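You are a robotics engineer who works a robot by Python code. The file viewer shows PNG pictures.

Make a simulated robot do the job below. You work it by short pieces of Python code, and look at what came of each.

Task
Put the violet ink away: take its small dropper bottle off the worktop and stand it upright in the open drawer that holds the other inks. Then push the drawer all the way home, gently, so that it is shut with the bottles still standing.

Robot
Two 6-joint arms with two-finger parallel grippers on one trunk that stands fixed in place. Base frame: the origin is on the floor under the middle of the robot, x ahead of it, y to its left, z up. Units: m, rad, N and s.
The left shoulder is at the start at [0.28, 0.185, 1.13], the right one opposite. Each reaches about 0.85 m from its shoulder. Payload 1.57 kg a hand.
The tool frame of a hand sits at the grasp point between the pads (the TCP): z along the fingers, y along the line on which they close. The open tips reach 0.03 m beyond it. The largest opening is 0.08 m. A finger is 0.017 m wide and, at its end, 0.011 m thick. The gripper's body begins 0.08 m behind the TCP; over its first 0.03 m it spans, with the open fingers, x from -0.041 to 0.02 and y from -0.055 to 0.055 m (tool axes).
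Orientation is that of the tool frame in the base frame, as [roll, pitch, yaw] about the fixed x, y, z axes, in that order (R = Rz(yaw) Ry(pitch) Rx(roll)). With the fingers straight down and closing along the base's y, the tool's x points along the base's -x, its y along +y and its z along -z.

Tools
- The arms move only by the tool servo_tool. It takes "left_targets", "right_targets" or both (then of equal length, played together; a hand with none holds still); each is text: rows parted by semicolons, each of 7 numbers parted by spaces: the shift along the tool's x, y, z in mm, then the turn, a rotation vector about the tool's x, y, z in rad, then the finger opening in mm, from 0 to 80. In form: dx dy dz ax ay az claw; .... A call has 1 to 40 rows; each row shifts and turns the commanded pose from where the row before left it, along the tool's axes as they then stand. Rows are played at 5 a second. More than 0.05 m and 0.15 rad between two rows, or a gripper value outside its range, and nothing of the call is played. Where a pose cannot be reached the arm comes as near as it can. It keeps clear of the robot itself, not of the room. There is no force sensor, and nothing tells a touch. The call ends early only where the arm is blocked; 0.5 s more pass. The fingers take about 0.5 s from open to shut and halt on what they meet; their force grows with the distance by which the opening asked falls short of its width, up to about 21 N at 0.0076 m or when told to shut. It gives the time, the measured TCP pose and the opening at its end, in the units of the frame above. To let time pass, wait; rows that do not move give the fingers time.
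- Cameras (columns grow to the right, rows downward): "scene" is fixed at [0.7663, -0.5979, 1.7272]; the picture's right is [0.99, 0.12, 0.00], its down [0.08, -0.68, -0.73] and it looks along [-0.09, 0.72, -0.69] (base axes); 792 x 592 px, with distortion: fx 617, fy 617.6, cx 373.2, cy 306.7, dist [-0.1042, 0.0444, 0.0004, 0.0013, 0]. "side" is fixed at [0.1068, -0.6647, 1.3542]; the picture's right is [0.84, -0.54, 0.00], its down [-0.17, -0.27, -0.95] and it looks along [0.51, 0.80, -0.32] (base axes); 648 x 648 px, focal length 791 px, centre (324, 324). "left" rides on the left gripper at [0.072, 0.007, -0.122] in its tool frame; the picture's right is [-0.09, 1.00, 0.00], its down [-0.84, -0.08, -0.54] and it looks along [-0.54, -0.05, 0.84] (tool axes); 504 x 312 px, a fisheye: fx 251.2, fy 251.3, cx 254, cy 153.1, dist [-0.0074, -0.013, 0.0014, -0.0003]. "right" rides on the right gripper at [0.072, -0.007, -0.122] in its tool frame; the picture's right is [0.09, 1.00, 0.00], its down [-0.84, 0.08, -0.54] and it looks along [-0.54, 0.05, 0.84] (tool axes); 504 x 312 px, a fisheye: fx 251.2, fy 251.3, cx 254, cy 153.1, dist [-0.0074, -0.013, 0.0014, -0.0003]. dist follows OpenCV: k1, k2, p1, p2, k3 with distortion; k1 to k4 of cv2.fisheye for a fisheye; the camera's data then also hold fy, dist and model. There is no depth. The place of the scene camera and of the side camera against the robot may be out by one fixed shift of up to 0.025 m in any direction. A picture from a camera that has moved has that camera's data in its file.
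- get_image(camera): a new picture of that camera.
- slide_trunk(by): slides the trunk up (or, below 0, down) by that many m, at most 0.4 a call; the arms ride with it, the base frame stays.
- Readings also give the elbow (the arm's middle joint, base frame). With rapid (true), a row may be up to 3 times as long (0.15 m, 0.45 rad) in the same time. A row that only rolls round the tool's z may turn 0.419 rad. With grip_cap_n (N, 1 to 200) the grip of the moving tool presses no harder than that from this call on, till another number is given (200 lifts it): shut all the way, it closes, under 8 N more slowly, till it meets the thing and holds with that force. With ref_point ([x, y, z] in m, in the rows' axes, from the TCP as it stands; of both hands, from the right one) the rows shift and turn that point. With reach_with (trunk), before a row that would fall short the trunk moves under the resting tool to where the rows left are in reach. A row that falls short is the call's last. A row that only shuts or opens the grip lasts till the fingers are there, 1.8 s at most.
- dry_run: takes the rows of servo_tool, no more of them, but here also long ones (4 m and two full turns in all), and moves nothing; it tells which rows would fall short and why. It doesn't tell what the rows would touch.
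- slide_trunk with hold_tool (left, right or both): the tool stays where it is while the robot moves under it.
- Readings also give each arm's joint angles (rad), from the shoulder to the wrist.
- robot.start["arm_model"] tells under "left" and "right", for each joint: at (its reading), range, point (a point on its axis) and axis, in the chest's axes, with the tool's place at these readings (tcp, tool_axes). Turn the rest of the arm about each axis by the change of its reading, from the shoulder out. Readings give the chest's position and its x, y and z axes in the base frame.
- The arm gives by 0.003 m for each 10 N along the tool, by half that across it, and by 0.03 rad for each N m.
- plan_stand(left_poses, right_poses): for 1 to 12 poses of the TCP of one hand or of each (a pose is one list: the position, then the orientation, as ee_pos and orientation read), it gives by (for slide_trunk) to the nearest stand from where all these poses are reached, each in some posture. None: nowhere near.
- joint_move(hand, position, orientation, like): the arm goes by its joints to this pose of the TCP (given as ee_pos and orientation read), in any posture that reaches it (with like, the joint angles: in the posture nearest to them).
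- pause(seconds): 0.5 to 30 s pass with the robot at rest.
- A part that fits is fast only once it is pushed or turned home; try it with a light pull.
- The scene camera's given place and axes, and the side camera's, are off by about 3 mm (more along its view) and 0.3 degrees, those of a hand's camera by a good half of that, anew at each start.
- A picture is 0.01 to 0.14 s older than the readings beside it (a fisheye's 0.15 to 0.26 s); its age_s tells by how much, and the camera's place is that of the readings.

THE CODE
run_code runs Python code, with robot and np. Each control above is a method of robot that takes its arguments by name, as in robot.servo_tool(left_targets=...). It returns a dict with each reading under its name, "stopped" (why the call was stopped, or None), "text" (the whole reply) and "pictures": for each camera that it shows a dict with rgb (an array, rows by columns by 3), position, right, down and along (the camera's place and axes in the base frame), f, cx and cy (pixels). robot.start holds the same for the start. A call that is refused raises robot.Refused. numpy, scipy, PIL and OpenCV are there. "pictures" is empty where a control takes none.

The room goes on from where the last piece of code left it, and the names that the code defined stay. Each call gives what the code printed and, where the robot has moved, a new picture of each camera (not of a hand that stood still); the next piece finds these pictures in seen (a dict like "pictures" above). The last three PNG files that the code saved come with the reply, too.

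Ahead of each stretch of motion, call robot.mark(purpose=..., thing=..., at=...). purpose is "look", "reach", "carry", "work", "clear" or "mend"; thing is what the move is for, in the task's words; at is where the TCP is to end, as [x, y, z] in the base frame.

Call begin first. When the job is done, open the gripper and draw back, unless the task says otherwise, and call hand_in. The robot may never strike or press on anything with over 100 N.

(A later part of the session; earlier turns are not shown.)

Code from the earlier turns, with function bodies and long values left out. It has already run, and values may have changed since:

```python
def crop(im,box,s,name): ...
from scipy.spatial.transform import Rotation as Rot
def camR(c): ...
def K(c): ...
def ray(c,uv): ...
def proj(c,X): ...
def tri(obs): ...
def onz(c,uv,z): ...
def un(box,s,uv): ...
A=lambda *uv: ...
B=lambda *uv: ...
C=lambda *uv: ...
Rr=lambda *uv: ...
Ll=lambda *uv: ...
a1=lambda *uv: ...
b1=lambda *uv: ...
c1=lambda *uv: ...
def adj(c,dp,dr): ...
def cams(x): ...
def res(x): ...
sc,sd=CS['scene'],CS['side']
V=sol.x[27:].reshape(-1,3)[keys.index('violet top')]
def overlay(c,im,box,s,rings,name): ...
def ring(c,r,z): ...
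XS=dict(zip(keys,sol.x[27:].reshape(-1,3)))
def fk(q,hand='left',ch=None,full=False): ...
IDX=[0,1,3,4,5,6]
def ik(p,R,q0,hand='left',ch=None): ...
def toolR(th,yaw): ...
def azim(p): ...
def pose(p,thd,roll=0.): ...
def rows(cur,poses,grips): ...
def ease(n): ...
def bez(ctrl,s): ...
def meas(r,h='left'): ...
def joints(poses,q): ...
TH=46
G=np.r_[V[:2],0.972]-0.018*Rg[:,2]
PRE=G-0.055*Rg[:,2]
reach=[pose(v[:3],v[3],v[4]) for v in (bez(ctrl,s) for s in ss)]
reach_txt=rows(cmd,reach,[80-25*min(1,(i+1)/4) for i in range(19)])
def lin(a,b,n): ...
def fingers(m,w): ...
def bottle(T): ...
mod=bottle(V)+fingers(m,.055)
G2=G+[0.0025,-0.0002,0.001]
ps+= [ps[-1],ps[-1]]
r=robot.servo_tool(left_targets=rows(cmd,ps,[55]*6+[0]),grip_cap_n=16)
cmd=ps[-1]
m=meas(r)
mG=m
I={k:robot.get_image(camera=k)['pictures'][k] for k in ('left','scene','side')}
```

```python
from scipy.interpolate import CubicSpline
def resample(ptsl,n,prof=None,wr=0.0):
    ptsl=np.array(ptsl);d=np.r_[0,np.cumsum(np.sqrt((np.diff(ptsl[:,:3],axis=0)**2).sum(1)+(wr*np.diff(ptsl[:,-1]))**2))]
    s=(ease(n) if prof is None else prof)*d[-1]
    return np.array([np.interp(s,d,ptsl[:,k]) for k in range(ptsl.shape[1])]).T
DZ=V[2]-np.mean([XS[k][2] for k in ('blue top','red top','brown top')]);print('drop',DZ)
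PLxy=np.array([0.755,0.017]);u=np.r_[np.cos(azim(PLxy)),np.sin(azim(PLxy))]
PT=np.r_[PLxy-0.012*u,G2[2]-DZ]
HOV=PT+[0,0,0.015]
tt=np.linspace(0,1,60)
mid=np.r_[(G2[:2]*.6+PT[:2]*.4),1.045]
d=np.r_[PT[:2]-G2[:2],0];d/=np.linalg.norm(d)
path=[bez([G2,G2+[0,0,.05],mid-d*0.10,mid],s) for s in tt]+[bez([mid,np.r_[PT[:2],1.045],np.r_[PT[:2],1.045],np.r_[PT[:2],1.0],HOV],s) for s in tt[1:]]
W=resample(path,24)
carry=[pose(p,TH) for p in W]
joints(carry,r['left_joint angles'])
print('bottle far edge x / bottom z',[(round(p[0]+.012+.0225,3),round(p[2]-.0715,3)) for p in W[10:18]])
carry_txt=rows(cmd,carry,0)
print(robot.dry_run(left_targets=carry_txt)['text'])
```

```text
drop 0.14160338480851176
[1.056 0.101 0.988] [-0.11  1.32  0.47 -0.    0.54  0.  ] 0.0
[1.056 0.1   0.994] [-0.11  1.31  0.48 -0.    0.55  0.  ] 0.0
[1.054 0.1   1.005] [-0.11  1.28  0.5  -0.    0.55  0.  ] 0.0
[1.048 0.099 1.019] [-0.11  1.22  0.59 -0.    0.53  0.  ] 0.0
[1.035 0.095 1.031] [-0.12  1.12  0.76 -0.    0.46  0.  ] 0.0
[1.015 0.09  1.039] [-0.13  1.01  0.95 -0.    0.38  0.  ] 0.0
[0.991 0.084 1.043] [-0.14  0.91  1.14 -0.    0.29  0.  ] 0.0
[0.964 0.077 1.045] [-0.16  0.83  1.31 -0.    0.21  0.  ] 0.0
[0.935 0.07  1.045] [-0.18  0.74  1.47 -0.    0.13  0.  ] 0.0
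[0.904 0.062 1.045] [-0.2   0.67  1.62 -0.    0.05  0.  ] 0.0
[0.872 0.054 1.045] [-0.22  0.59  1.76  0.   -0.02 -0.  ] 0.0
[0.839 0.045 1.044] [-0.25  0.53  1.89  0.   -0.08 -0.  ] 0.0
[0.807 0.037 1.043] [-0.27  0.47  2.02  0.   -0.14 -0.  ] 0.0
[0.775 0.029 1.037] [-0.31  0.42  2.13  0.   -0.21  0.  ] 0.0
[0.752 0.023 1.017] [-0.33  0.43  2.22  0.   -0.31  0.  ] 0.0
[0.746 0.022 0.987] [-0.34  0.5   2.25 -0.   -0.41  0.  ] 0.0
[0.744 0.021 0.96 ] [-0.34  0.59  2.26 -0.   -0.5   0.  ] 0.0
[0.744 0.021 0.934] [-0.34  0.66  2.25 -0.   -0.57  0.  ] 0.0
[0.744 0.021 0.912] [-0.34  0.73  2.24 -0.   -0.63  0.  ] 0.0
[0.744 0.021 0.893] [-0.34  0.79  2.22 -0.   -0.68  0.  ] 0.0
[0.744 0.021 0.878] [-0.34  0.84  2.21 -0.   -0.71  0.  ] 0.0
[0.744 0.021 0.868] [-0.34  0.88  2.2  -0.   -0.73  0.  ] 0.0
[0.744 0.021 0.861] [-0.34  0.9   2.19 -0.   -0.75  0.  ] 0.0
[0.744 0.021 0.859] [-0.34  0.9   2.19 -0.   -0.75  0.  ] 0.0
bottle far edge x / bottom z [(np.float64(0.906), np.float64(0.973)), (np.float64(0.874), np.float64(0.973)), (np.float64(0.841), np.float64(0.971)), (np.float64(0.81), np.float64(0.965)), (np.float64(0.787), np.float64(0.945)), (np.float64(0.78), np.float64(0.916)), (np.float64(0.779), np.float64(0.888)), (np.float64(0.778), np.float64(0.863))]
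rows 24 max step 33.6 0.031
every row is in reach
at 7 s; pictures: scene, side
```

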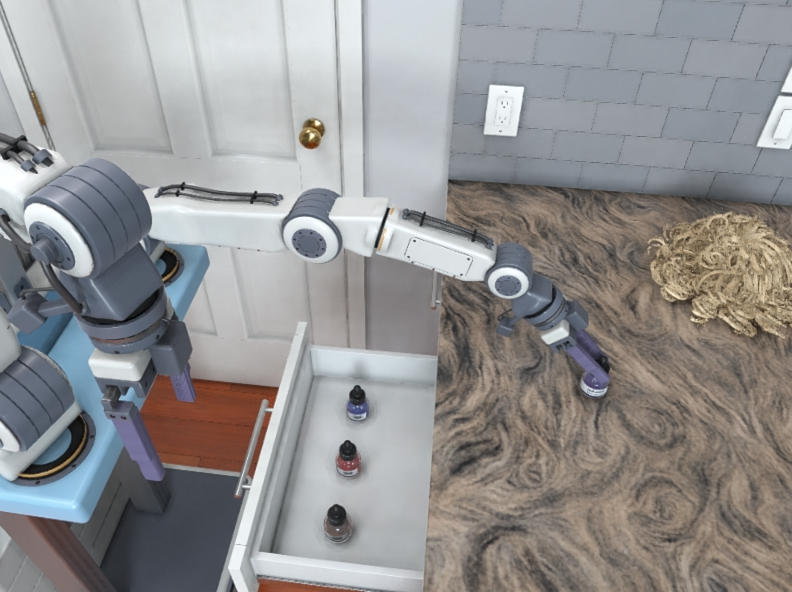

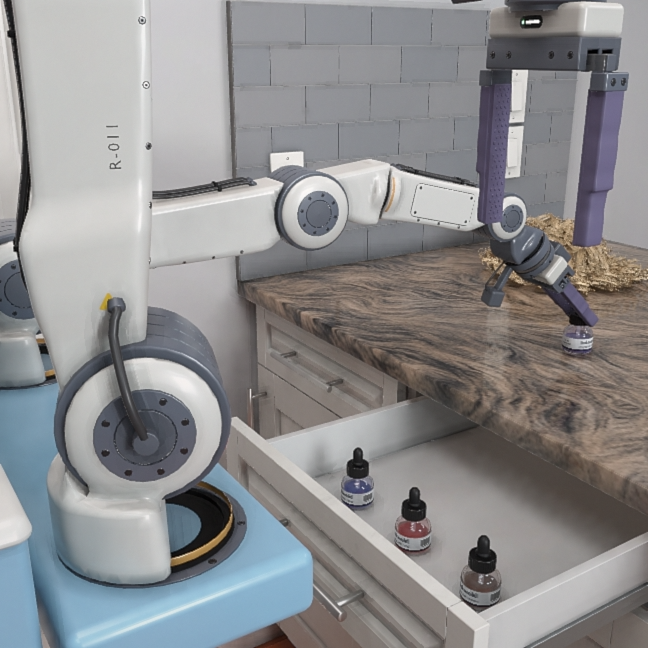

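```python
robot.mark(purpose="carry",thing="violet ink bottle",at=PT.round(4).tolist())
r=robot.servo_tool(left_targets=carry_txt)
cmd=carry[-1]
print(r['text']);m=meas(r)
print('err',(m[0]-cmd[0]).round(4),Rot.from_matrix(m[1]@cmd[1].T).as_rotvec().round(4))
I={k:robot.get_image(camera=k)['pictures'][k] for k in ('left','scene','side')}
Vh=m[0]+m[1]@mG[1].T@(V+[0.0025,0,0]-mG[0]);print(Vh)
crop(I['left']['rgb'],(180,30,330,190),6,'a.png')
overlay(sc,I['scene']['rgb'],(290,350,450,500),7,bottle(Vh),'b.png')
overlay(sd,I['side']['rgb'],(300,380,540,570),5,bottle(Vh),'c.png')
```

```text
time: 12.4
left_ee_pos: [0.7439, 0.0219, 0.8581]
left_orientation: [-3.14, 0.802, 2.8]
left_grip_width: 0.0293
left_joint angles: [-0.337, 0.906, 0.0, 2.189, -0.007, -0.756, 0.0]
left_elbow: [0.5443, 0.0905, 1.3042]
right_ee_pos: [0.5437, -0.275, 1.2602]
right_orientation: [3.142, 0.0, 3.141]
right_grip_width: 0.0799
right_joint angles: [0.328, -0.15, 0.0, 1.758, 0.0, 1.534, -0.328]
right_elbow: [0.2683, -0.1823, 1.4564]
left joints allow a turn about the tool's z of: [2.967, -2.967]
trunk travel left (down, up): [-0.725, 0.265]
chest position: [0.2794, 0.0006, 1.1292]
chest axes: [[1.0, 0.0, -0.0001], [0.0, 1.0, 0.0], [0.0001, 0.0, 1.0]]
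err [ 0.0002  0.0009 -0.0008] [-0.0008  0.0012 -0.0021]
[0.756506   0.01734285 0.8647659 ]
at 12 s; pictures: scene, left, side, a.png, b.png, c.png
```

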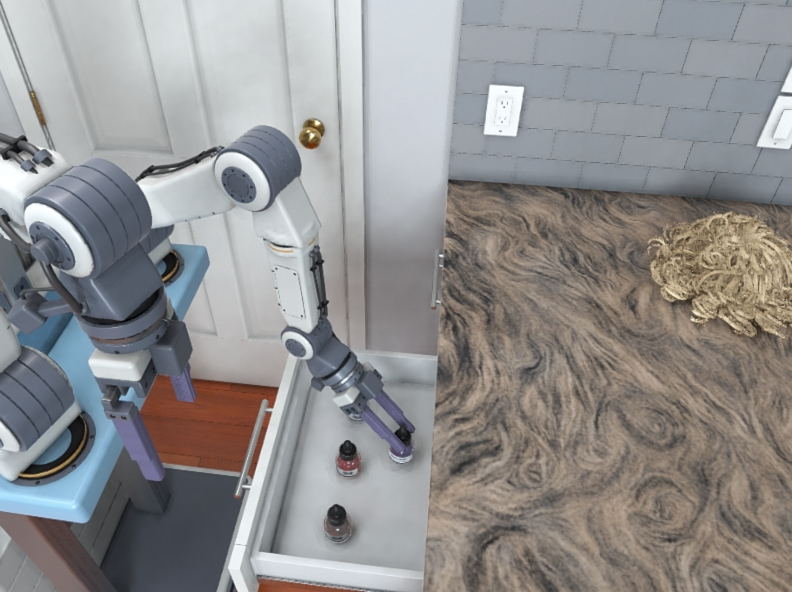

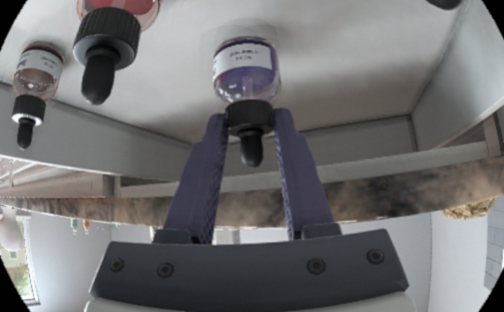

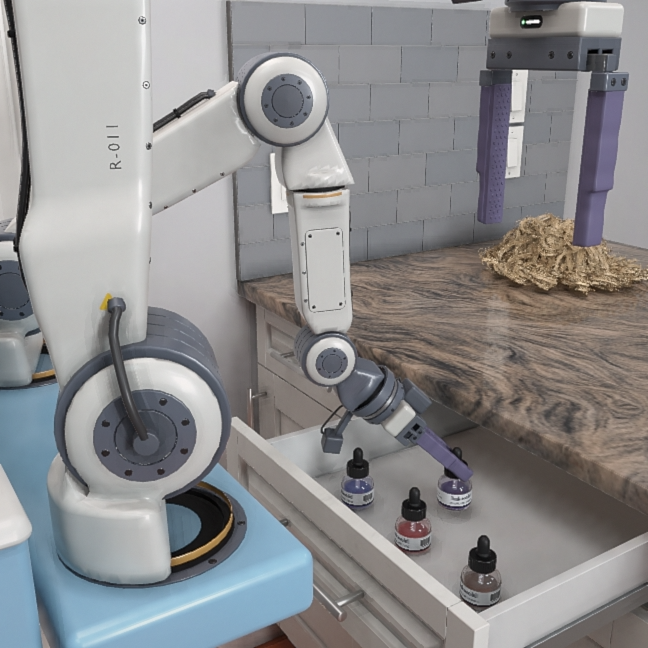

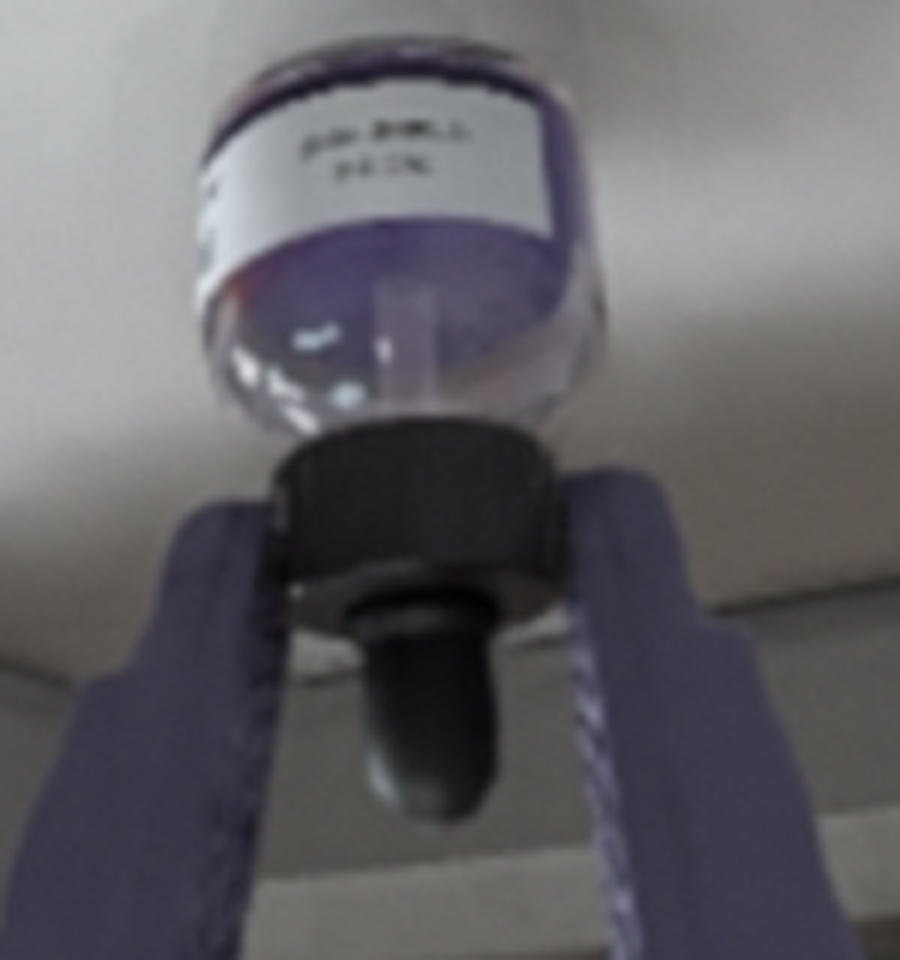

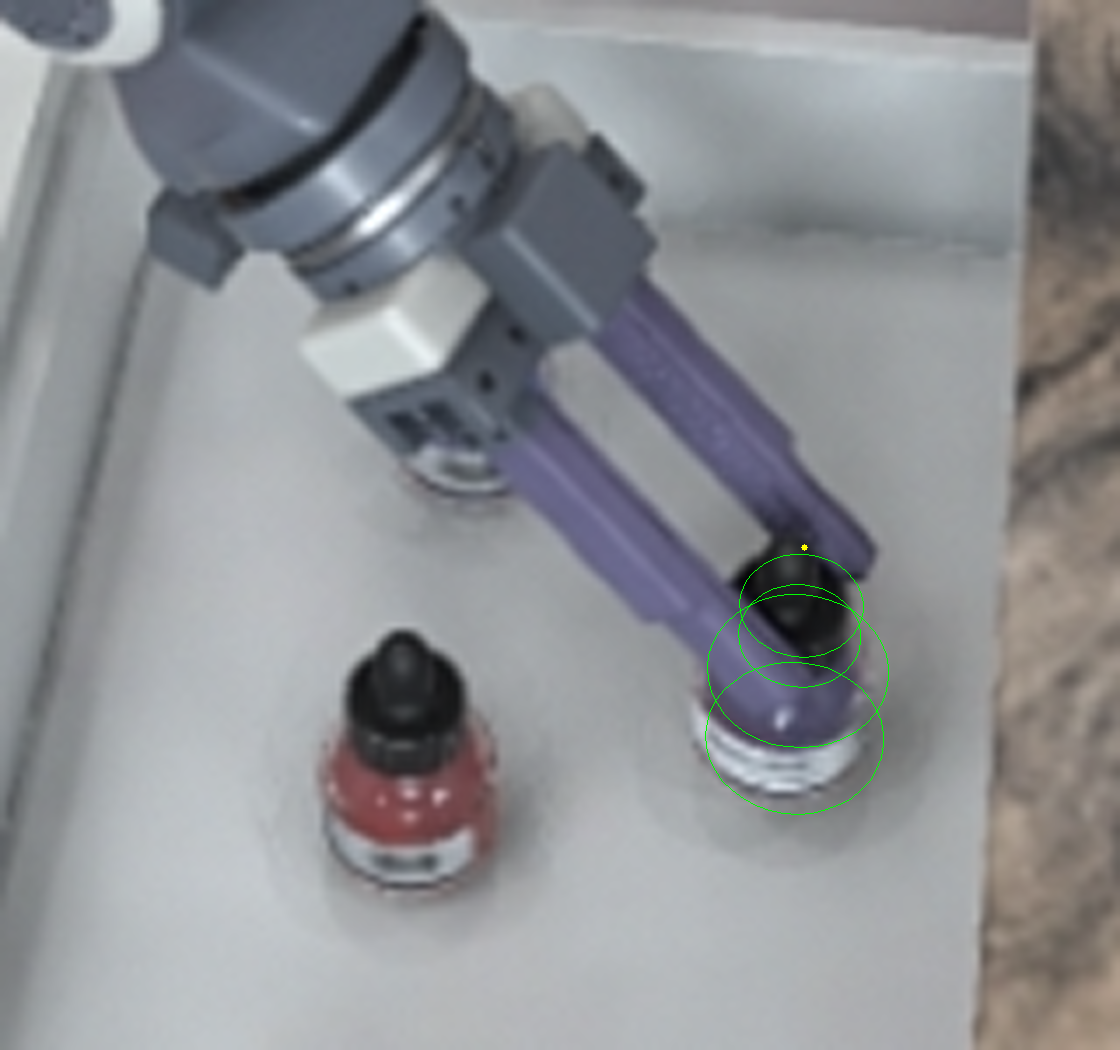

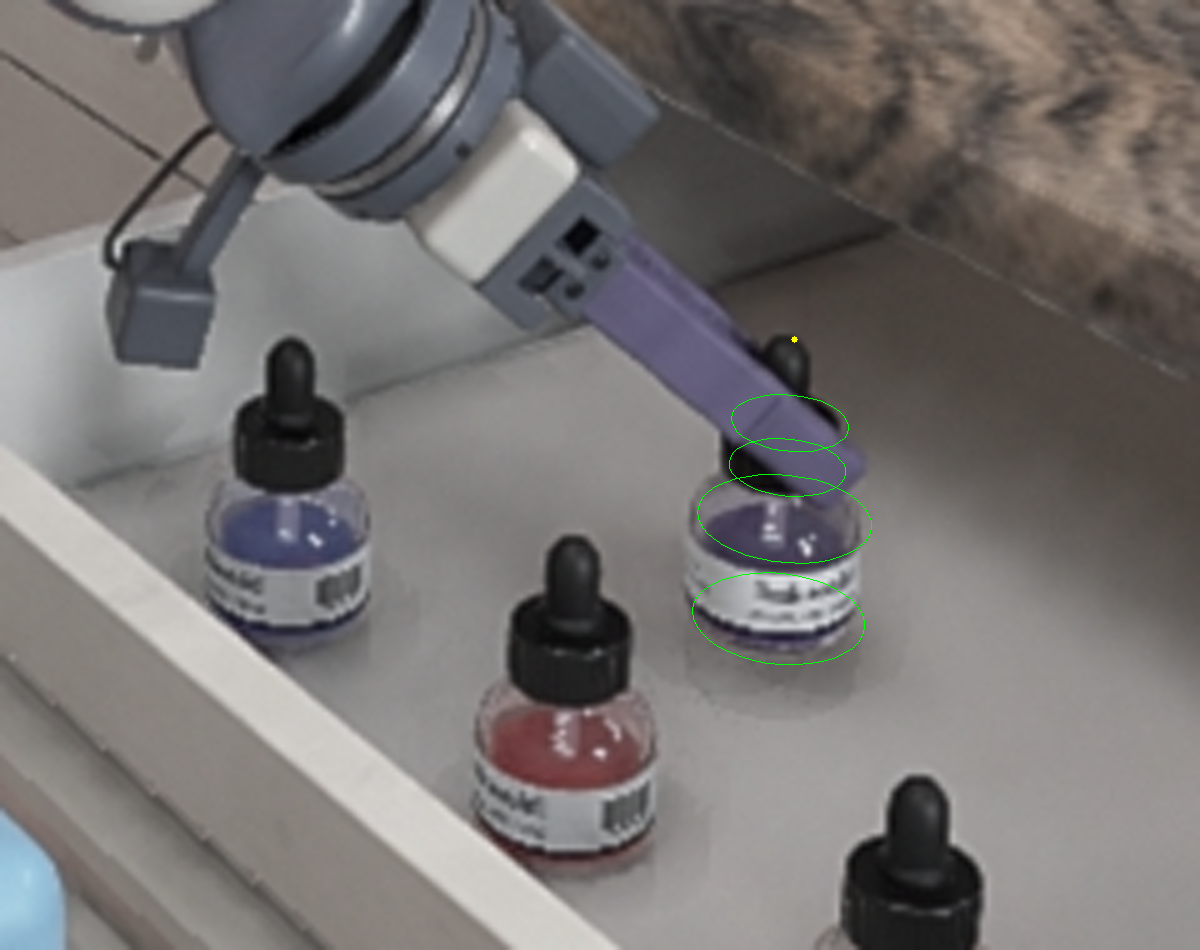

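```python
b2=lambda *uv: un((290,350),7,uv); c2=lambda *uv: un((300,380),5,uv)
print('violet bulb',tri([(sc,b2(793,556)),(sd,c2(787,357))]))
print('red bulb',tri([(sc,b2(403,654)),(sd,c2(573,561))]))
print('violet label',tri([(sc,b2(781,790)),(sd,c2(778,632))]))
print('red label',tri([(sc,b2(408,884)),(sd,c2(566,850))]))
cL=I['left'];cLa=adj(cL,np.zeros(3),np.zeros(3))
print('hand cam red bulb',tri([(cL,(96,89)),(sc,b2(403,654))]), 'brown', tri([(cL,(24.5,142)),(sd,c2(918,802))]))
crop(I['scene']['rgb'],(325,410,425,490),11,'a.png')
crop(I['left']['rgb'],(0,0,504,240),3,'b.png')
```

```text
violet bulb (array([0.754 , 0.0172, 0.8646]), [0.0001, 0.0001])
red bulb (array([ 0.6629, -0.0103,  0.8482]), [0.0001, 0.0001])
violet label (array([0.7527, 0.0074, 0.7852]), [0.0046, 0.0046])
red label (array([ 0.6612, -0.0201,  0.7687]), [0.0049, 0.0049])
hand cam red bulb (array([ 0.6626, -0.009 ,  0.8464]), [0.0, 0.0]) brown (array([ 0.6639, -0.1285,  0.8471]), [0.0006, 0.0006])
at 12 s; pictures: a.png, b.png
```

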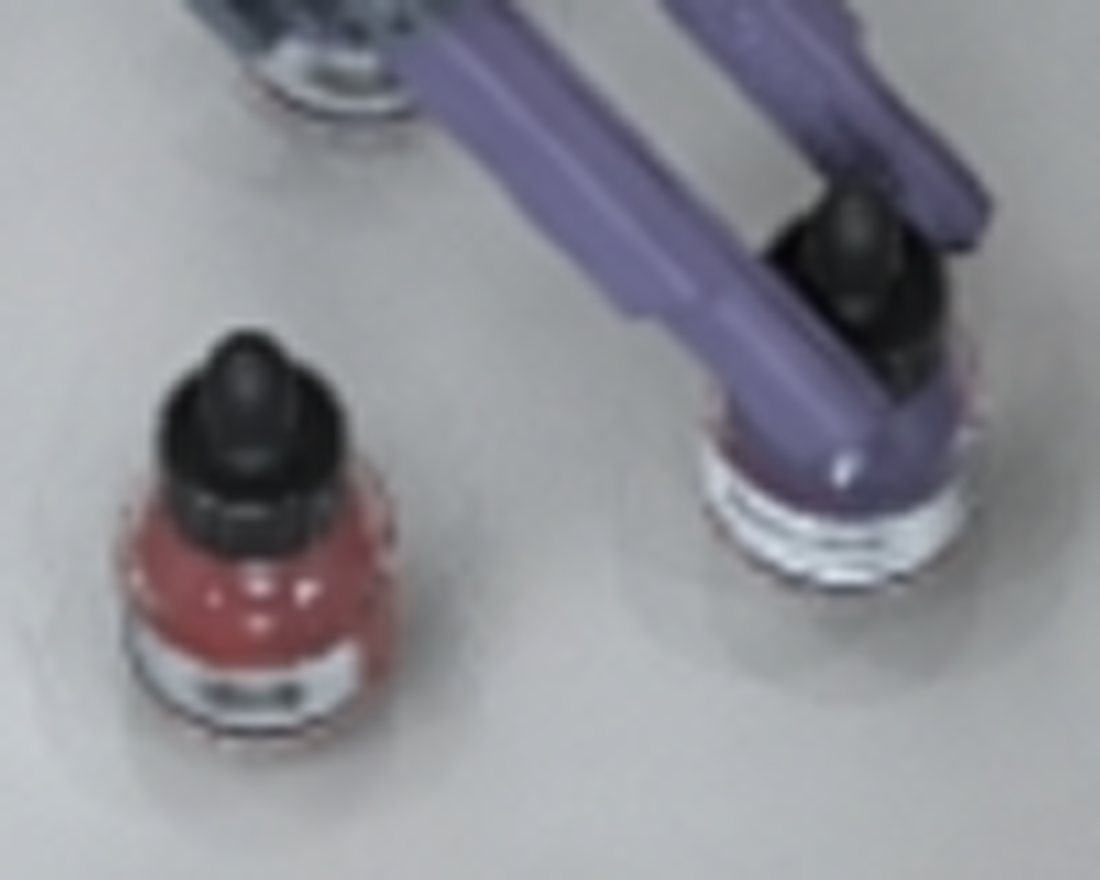

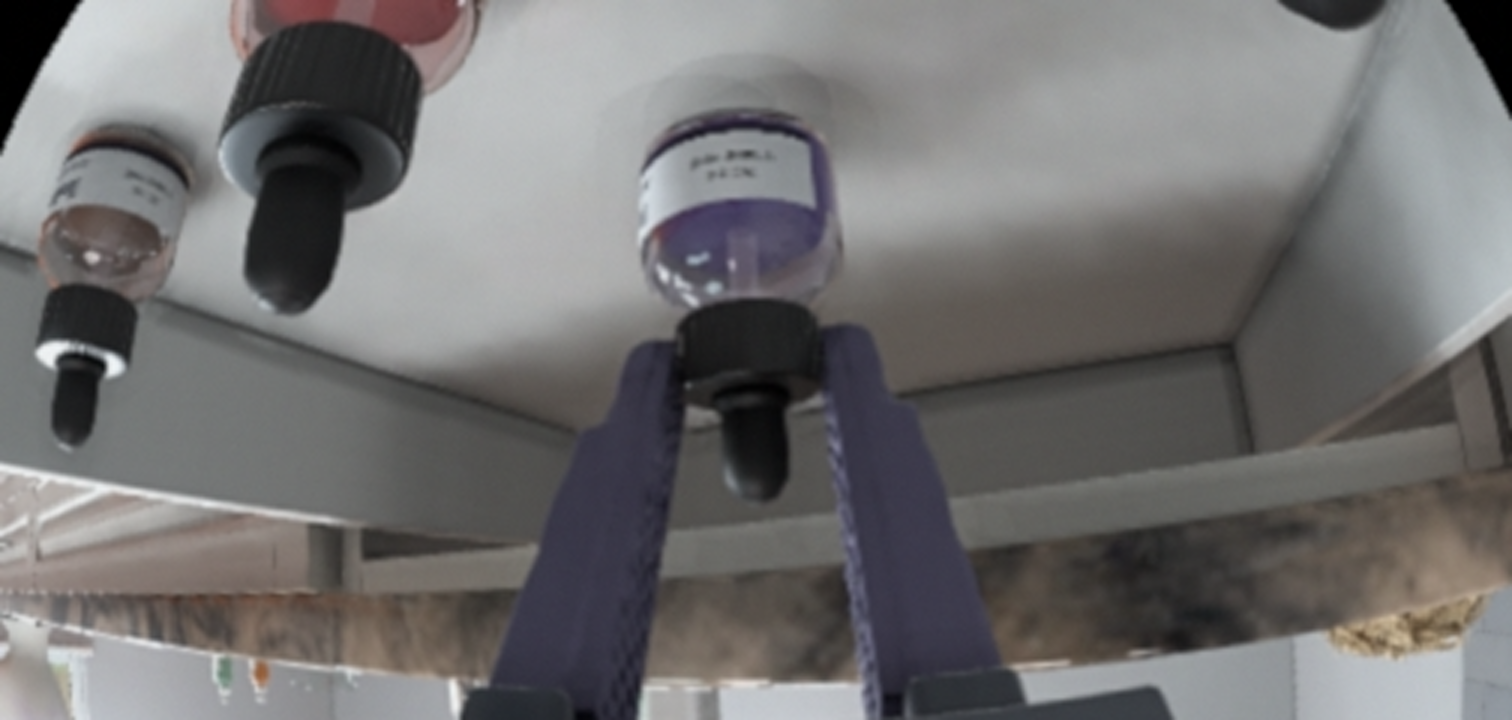

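```python
def onx(c,uv,x):
    o,d=ray(c,uv);return (o+d*(x-o[0])/d[0]).round(4)
print('rail lower edge',onx(cL,(1100/3,476/3),0.85),onx(cL,(450/3,553/3),0.85))
SET=HOV-[0,0,0.0172]
robot.mark(purpose="carry",thing="violet ink bottle",at=SET.round(4).tolist())
ps=[pose(HOV+(SET-HOV)*s,TH) for s in (.25,.6,.85,.96,1.)]
r=robot.servo_tool(left_targets=rows(cmd,ps,0))
cmd=ps[-1]
print(r['text']);m=meas(r)
print('err',(m[0]-cmd[0]).round(4),Rot.from_matrix(m[1]@cmd[1].T).as_rotvec().round(4))
I={k:robot.get_image(camera=k)['pictures'][k] for k in ('left','scene','side')}
crop(I['left']['rgb'],(180,10,330,190),6,'a.png')
crop(I['side']['rgb'],(300,380,540,570),5,'c.png')
```

```text
rail lower edge [0.85   0.0898 0.8617] [ 0.85   -0.1725  0.8615]
rows 5 max step 6.0 0.0
time: 13.6
left_ee_pos: [0.7447, 0.022, 0.8428]
left_orientation: [-3.14, 0.804, 2.802]
left_grip_width: 0.0293
left_joint angles: [-0.333, 0.958, 0.0, 2.166, -0.009, -0.787, 0.002]
left_elbow: [0.5532, 0.0889, 1.2905]
right_ee_pos: [0.5436, -0.275, 1.2603]
right_orientation: [3.142, 0.0, 3.141]
right_grip_width: 0.0799
right_joint angles: [0.328, -0.15, 0.0, 1.758, 0.0, 1.534, -0.328]
right_elbow: [0.2683, -0.1823, 1.4564]
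left joints allow a turn about the tool's z of: [2.967, -2.967]
trunk travel left (down, up): [-0.725, 0.265]
chest position: [0.2793, 0.0006, 1.1293]
chest axes: [[1.0, 0.0, 0.0], [0.0, 1.0, 0.0], [0.0, 0.0, 1.0]]
err [0.001  0.001  0.0011] [-0.0014 -0.0007 -0.0001]
at 14 s; pictures: scene, left, side, a.png, c.png
```

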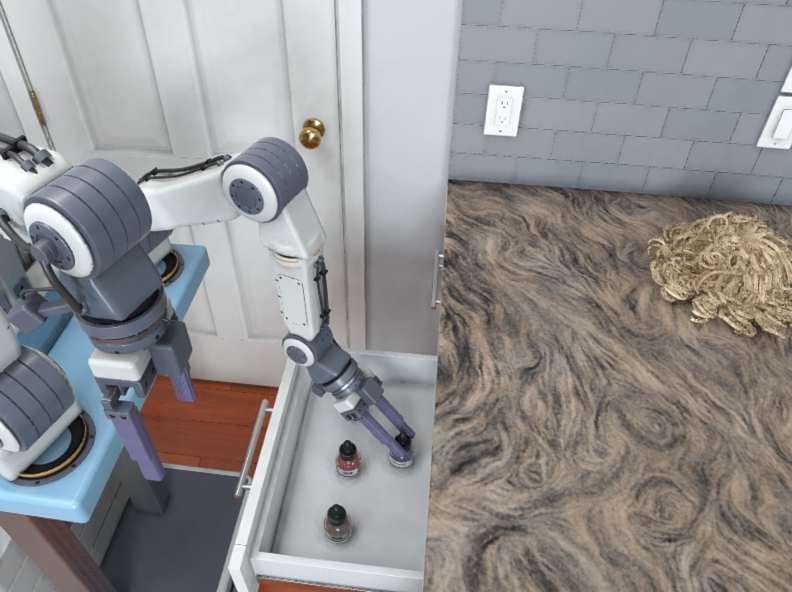

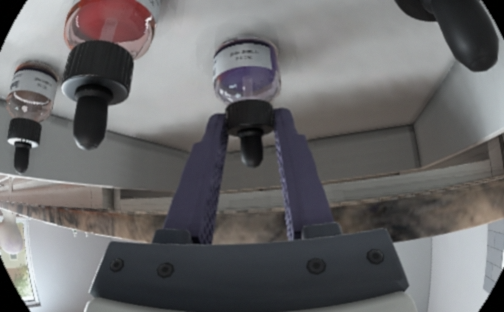

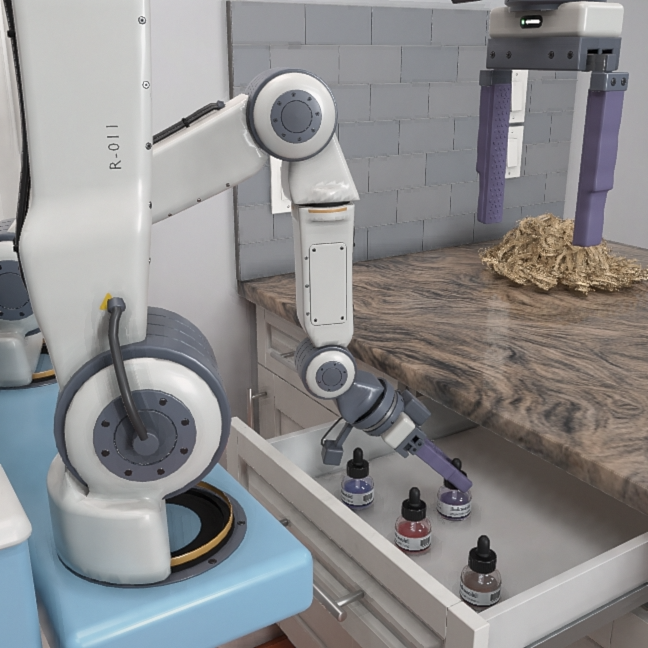

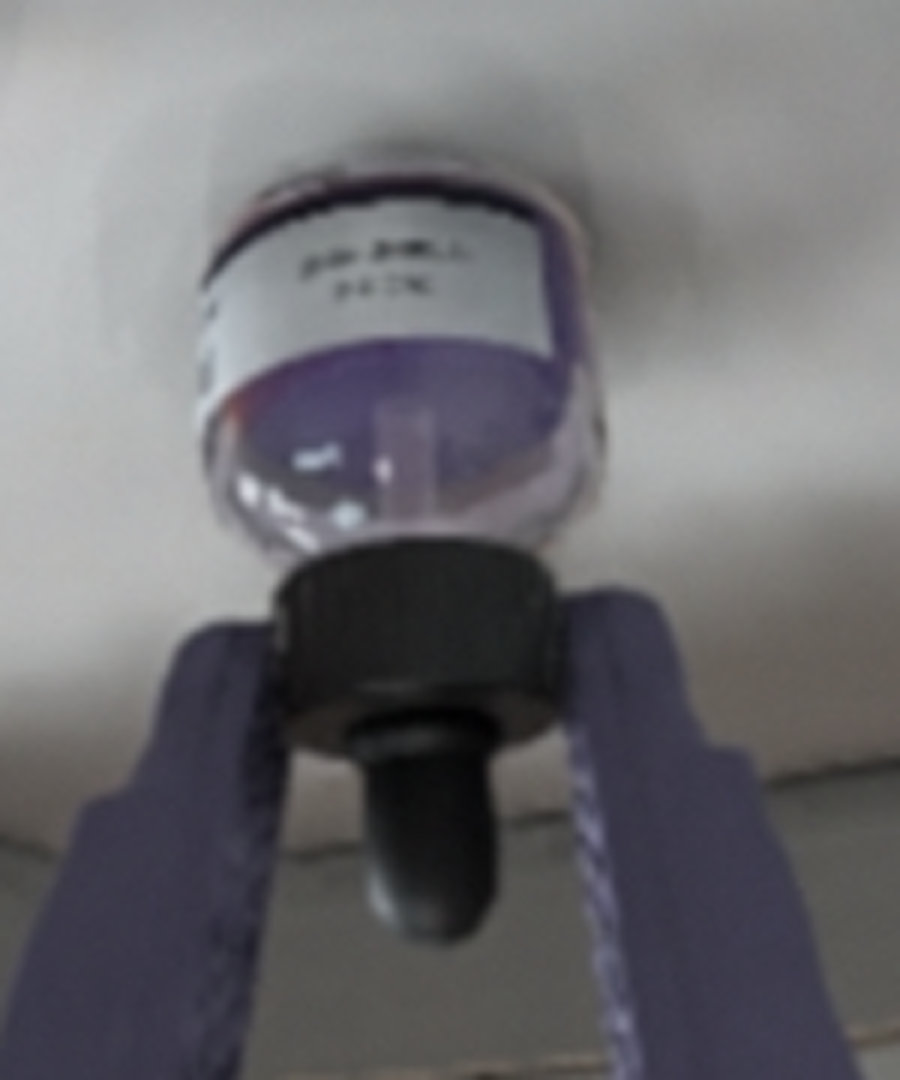

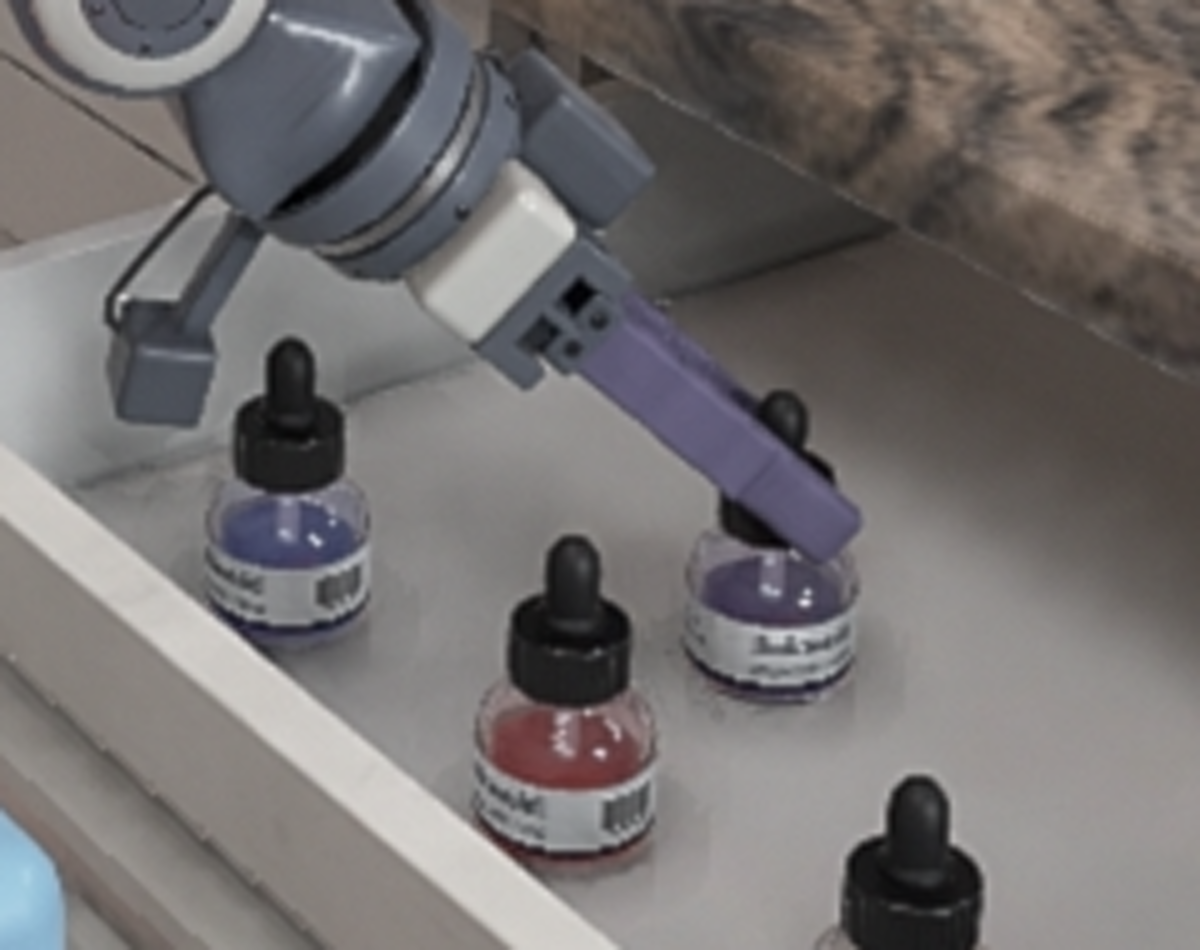

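```python
def boxpts(lo,hi,n=5):
    g=np.meshgrid(*[np.linspace(a,b,n) for a,b in zip(lo,hi)]);return np.c_[g[0].ravel(),g[1].ravel(),g[2].ravel()]
def handpts(w):
    t=np.linspace(0,2*np.pi,16)
    parts={'f':np.vstack([boxpts([-.0085,s*w/2,0],[.0085,s*(w/2+.011),.03]) for s in(-1,1)]+[boxpts([-.011,s*w/2,-.08],[.011,s*(w/2+.017),0]) for s in(-1,1)]),
    'body':np.vstack([boxpts([-.02,-.048,-.125],[.02,.048,-.08]),boxpts([-.043,-.018,-.125],[0,.018,-.08])]),
    'wrist':np.vstack([np.c_[.04*np.cos(t),.04*np.sin(t),np.full(16,z)] for z in np.linspace(-.26,-.125,8)]),
    'cam':boxpts([.06,-.008,-.155],[.1,.024,-.112])}
    return parts
def obst(dx=0):
    o={'front':([.532+dx,-.257,.74],[.548+dx,.237,.879]),'bar':([.486+dx,-.11,.806],[.498+dx,.089,.818]),'top':([.804,-1,.884],[1.4,.7,.914]),'plat':([.15,-.27,.975],[.38,.27,1.02])}
    for k,(x,y) in dict(blue=(.6626,.11),red=(.6624,-.01),brown=(.663,-.13),violet=(.755,.0172)).items():
        o[k]=([x+dx-.0225,y-.0225,.77],[x+dx+.0225,y+.0225,.811]);o[k+'cap']=([x+dx-.015,y-.015,.81],[x+dx+.015,y+.015,.831]);o[k+'bulb']=([x+dx-.007,y-.007,.83],[x+dx+.007,y+.007,.855])
    return o
def clear(ps,w,dx=0,skip=()):
    p,R=ps;out=[]
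    for hn,X in handpts(w).items():
        X=X@R.T+p
        for on,(lo,hi) in obst(dx).items():
            if on in skip: continue
            out.append((round(float(np.linalg.norm(np.maximum(0,np.maximum(lo-X,X-np.array(hi))),axis=1).min()),3),hn,on))
    return sorted(out)[:2]
def flatroll(p,thd):
    R=pose(p,thd)[1]   # roll that makes tool y square to base y (camera to the +y side)
    return np.arctan2(R[1,1],R[1,0])
YB=-0.012
def pushpose(xb,thd):
    p=np.array([xb-.017,YB,.827])
    for _ in range(6):
        ro=flatroll(p,thd);R=pose(p,thd,ro)[1]
        n=R[:,1]*np.sign(R[0,1])
        p=np.array([xb,YB,.812])-.017*n-.015*R[:,2]
    return p,R,ro
pp,Rpp,ro=pushpose(.492-.012,0);print(pp,Rpp.round(2),ro)
s0=np.r_[SET,0,TH]
k1=np.r_[0.62,0.0,0.955,ro*.4,22]
path=[bez([s0,np.r_[SET+[-.012,.004,.07],0,TH],np.r_[0.70,0.02,0.955,ro*.15,36],k1],s) for s in tt]
k2=np.r_[pp,ro,0]
path+=[bez([k1,np.r_[0.53,-.012,0.955,ro*.7,8],np.r_[pp[0],YB,0.975,ro,0],np.r_[pp[0],YB,0.92,ro,0],k2],s) for s in tt[1:]]
W=resample(path,22,wr=0.002)
away=[pose(v[:3],v[4],v[3]) for v in W]
gr=[52]*6+[40,25,10]+[0]*13
qq=np.array(r['left_joint angles'])
for a,g in zip(away,gr):
    qq,e=ik(*a,qq);print(a[0].round(3),qq[IDX].round(2),round(e,4),clear(a,g/1000))
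print(robot.dry_run(left_targets=rows(cmd,away,gr))['text'])
```

```text
[ 0.463 -0.012  0.827] [[-0.  1.  0.]
 [ 1.  0.  0.]
 [ 0.  0. -1.]] 0.7486885342014242
[0.743 0.021 0.844] [-0.34  0.95  2.17 -0.   -0.78  0.  ] 0.0 [(0.006, 'f', 'violet'), (0.007, 'f', 'violetcap')]
[0.742 0.021 0.851] [-0.34  0.93  2.18 -0.   -0.77 -0.  ] 0.0 [(0.007, 'f', 'violetcap'), (0.013, 'f', 'violet')]
[0.739 0.022 0.862] [-0.34  0.89  2.2  -0.   -0.75 -0.  ] 0.0 [(0.01, 'f', 'violetcap'), (0.016, 'f', 'violetbulb')]
[0.735 0.022 0.877] [-0.34  0.83  2.23 -0.   -0.71 -0.01] 0.0 [(0.015, 'f', 'violetbulb'), (0.021, 'f', 'violetcap')]
[0.728 0.022 0.895] [-0.35  0.76  2.26 -0.   -0.64 -0.03] 0.0 [(0.022, 'f', 'violetbulb'), (0.038, 'f', 'top')]
[0.716 0.021 0.915] [-0.36  0.67  2.29 -0.   -0.54 -0.06] 0.0 [(0.037, 'f', 'violetbulb'), (0.049, 'f', 'top')]
[0.699 0.018 0.932] [-0.38  0.58  2.32 -0.   -0.4  -0.1 ] 0.0 [(0.053, 'f', 'redbulb'), (0.058, 'f', 'violetbulb')]
[0.675 0.013 0.946] [-0.41  0.5   2.33 -0.   -0.25 -0.16] 0.0 [(0.059, 'f', 'redbulb'), (0.081, 'f', 'violetbulb')]
[0.648 0.007 0.953] [-0.45  0.43  2.34 -0.   -0.11 -0.23] 0.0 [(0.067, 'f', 'redbulb'), (0.09, 'f', 'redcap')]
[ 0.619 -0.     0.955] [-0.5   0.39  2.35 -0.01  0.01 -0.29] 0.0 [(0.075, 'f', 'redbulb'), (0.081, 'f', 'front')]
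[ 0.588 -0.004  0.956] [-0.55  0.36  2.38 -0.    0.11 -0.38] 0.0 [(0.056, 'f', 'front'), (0.089, 'f', 'redbulb')]
[ 0.556 -0.007  0.957] [-0.61  0.33  2.4   0.    0.2  -0.47] 0.0 [(0.046, 'f', 'front'), (0.107, 'cam', 'plat')]
[ 0.525 -0.009  0.956] [-0.67  0.31  2.42  0.    0.27 -0.56] 0.0 [(0.047, 'f', 'front'), (0.085, 'body', 'plat')]
[ 0.497 -0.011  0.95 ] [-0.74  0.31  2.45  0.    0.31 -0.64] 0.0 [(0.047, 'f', 'front'), (0.062, 'body', 'plat')]
[ 0.476 -0.012  0.931] [-0.79  0.37  2.47  0.    0.28 -0.71] 0.0 [(0.045, 'body', 'plat'), (0.049, 'f', 'front')]
[ 0.467 -0.012  0.906] [-0.81  0.45  2.48  0.    0.2  -0.74] 0.0 [(0.038, 'body', 'plat'), (0.048, 'wrist', 'plat')]
[ 0.464 -0.012  0.883] [-0.82  0.54  2.48  0.    0.12 -0.74] 0.0 [(0.036, 'body', 'plat'), (0.037, 'f', 'bar')]
[ 0.463 -0.012  0.864] [-0.82  0.61  2.47  0.    0.05 -0.75] 0.0 [(0.019, 'f', 'bar'), (0.035, 'body', 'plat')]
[ 0.463 -0.012  0.848] [-0.82  0.67  2.46  0.    0.01 -0.75] 0.0 [(0.012, 'f', 'bar'), (0.035, 'body', 'plat')]
[ 0.463 -0.012  0.836] [-0.82  0.72  2.45 -0.   -0.03 -0.75] 0.0 [(0.012, 'f', 'bar'), (0.038, 'body', 'plat')]
[ 0.463 -0.012  0.829] [-0.82  0.74  2.45 -0.   -0.05 -0.75] 0.0 [(0.012, 'f', 'bar'), (0.037, 'body', 'front')]
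[ 0.463 -0.012  0.827] [-0.82  0.75  2.44 -0.   -0.06 -0.75] 0.0 [(0.011, 'f', 'bar'), (0.035, 'body', 'front')]
rows 22 max step 31.5 0.168
every row is in reach
at 14 s; pictures: scene, side
```

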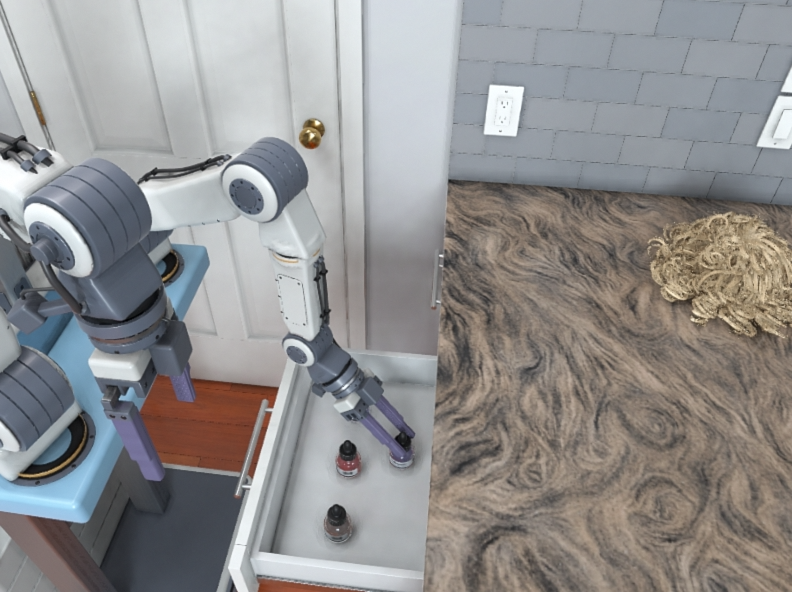

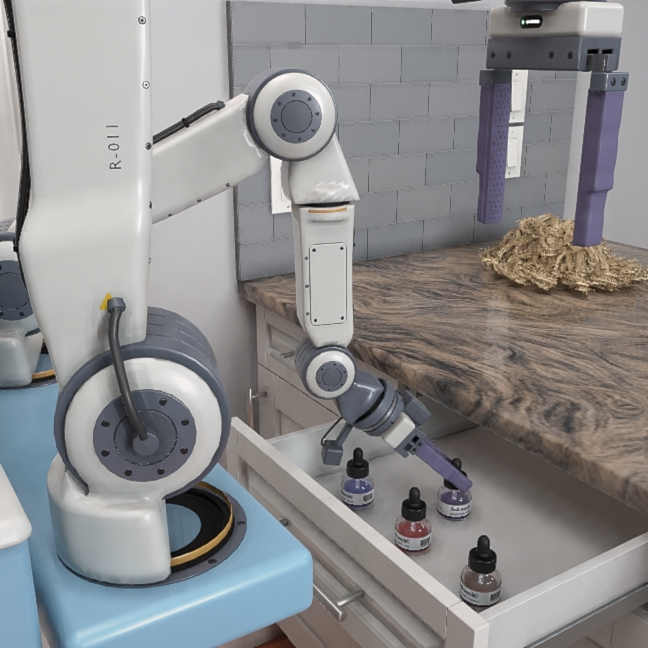

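```python
path=np.array(path)
i0=int(np.argmax(path[:,2]>0.925))
W1=resample(path[:i0+1],7,wr=0.002)
up=[cmd]+[pose(v[:3],v[4],v[3]) for v in W1]
robot.mark(purpose="clear",thing="violet ink bottle",at=up[-1][0].round(4).tolist())
r=robot.servo_tool(left_targets=rows(cmd,up,54))
cmd=up[-1]
print(r['text']);m=meas(r)
print('err',(m[0]-cmd[0]).round(4),Rot.from_matrix(m[1]@cmd[1].T).as_rotvec().round(4))
I={k:robot.get_image(camera=k)['pictures'][k] for k in ('left','side')}
crop(I['side']['rgb'],(300,380,540,570),5,'c.png')
```

```text
rows 8 max step 20.9 0.047
time: 15.9
left_ee_pos: [0.7048, 0.0208, 0.9257]
left_orientation: [3.069, 0.682, 2.659]
left_grip_width: 0.0539
left_joint angles: [-0.372, 0.618, 0.0, 2.318, 0.005, -0.478, -0.091]
left_elbow: [0.4849, 0.1059, 1.3745]
right_ee_pos: [0.5437, -0.275, 1.2602]
right_orientation: [3.142, 0.0, 3.141]
right_grip_width: 0.0799
right_joint angles: [0.328, -0.15, 0.0, 1.758, 0.0, 1.534, -0.328]
right_elbow: [0.2683, -0.1823, 1.4564]
left joints allow a turn about the tool's z of: [2.793, -2.967]
trunk travel left (down, up): [-0.725, 0.265]
chest position: [0.2794, 0.0006, 1.1292]
chest axes: [[1.0, 0.0, -0.0001], [0.0, 1.0, 0.0], [0.0001, 0.0, 1.0]]
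err [-0.0015  0.0015  0.0001] [ 0.0026 -0.0053 -0.0017]
at 16 s; pictures: scene, left, side, c.png
```

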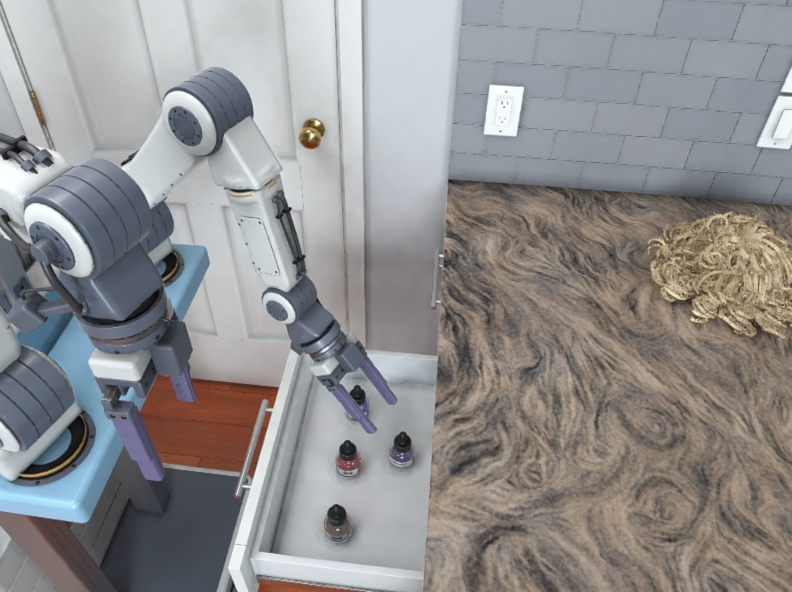

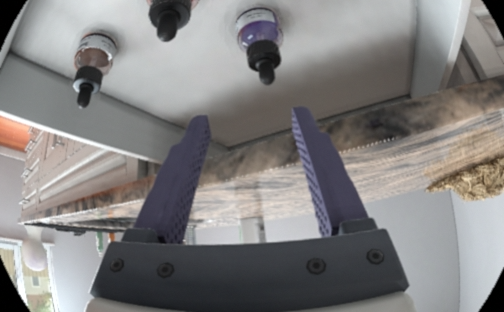

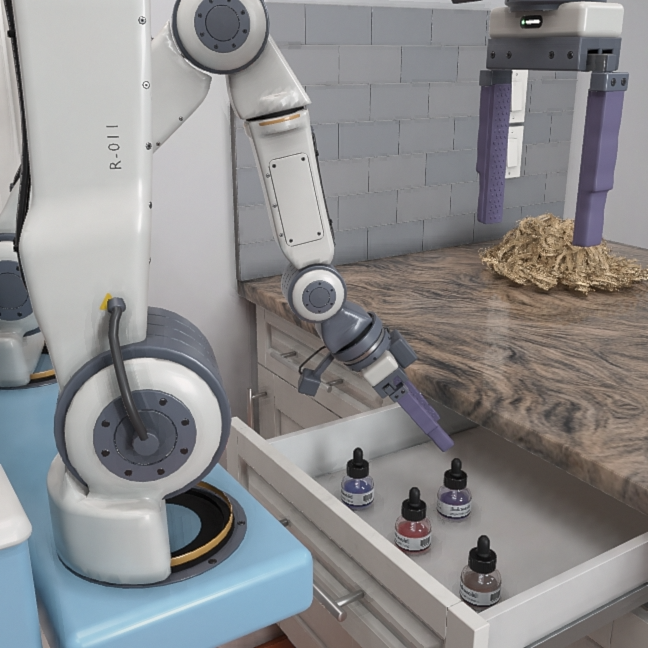

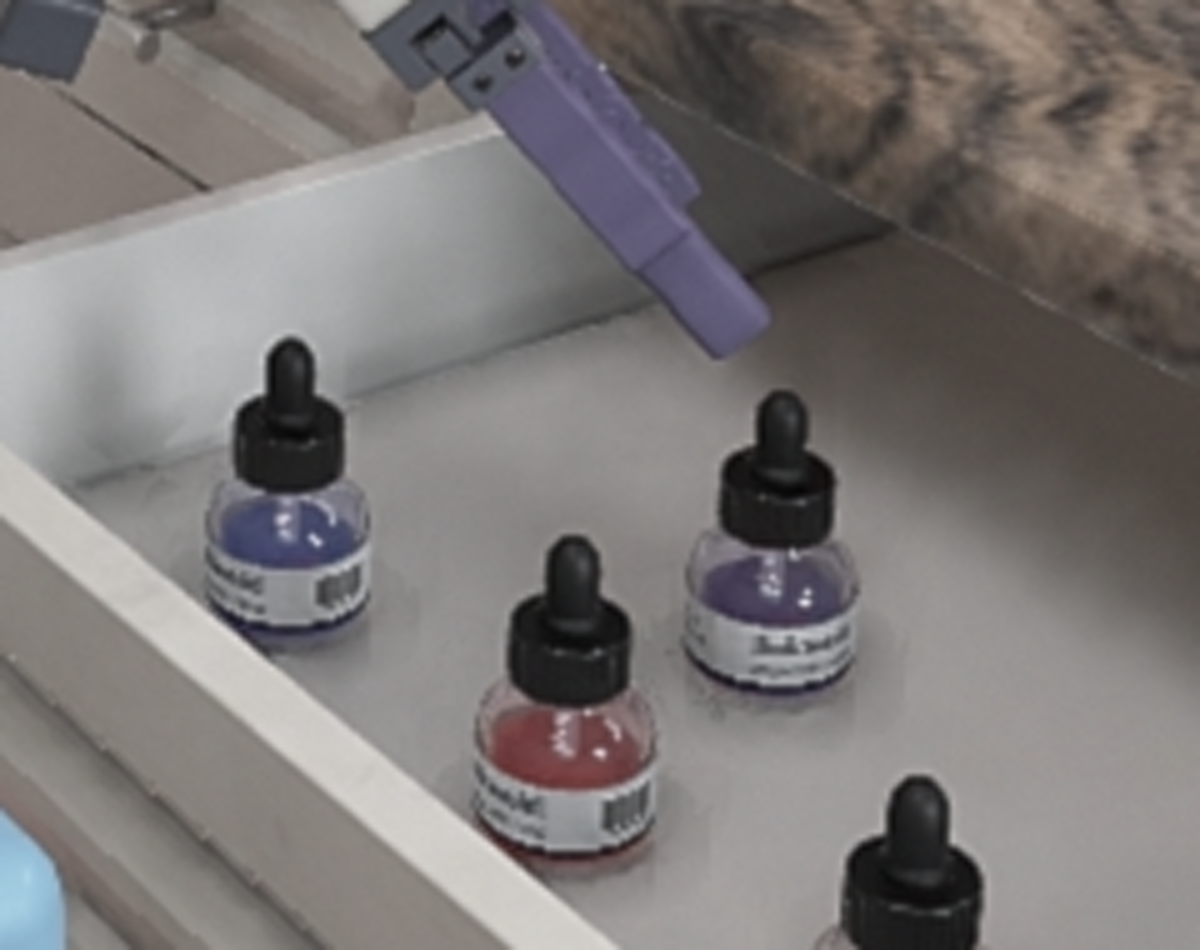

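```python
W2=resample(path[i0:],18,wr=0.002)
toh=[pose(v[:3],v[4],v[3]) for v in W2]
gr=[54,54,42,28,14]+[0]*13
print('min clearance',min(clear(a,g/1000)[0] for a,g in zip(toh[:-5],gr)))
txt=rows(cmd,toh,gr)
dr=robot.dry_run(left_targets=txt)['text'];print(dr)
if 'every row' in dr:
    robot.mark(purpose="reach",thing="drawer handle",at=toh[-1][0].round(4).tolist())
    r=robot.servo_tool(left_targets=txt)
    cmd=toh[-1]
    print(r['text']);m=meas(r)
    print('err',(m[0]-cmd[0]).round(4),Rot.from_matrix(m[1]@cmd[1].T).as_rotvec().round(4))
    I={k:robot.get_image(camera=k)['pictures'][k] for k in ('left','scene','side')}
    bar=[np.array([[.492,-.11,.812],[.492,.088,.812]])]
    overlay(I['left'],I['left']['rgb'],(120,0,400,220),4,[np.c_[np.full(20,.492),np.linspace(-.11,.05,20),np.full(20,.812)]],'a.png')
    crop(I['scene']['rgb'],(190,370,330,530),6,'b.png')
    crop(I['side']['rgb'],(220,440,420,648),5,'c.png')
```

```text
min clearance (0.036, 'body', 'plat')
rows 18 max step 30.6 0.17
every row is in reach
Traceback (most recent call last):
  File "code18", line 10, in <module>
    r=robot.servo_tool(left_targets=txt)
Refused: row 9 steps farther than a row can; nothing moved
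at 16 s; pictures: scene, side
```

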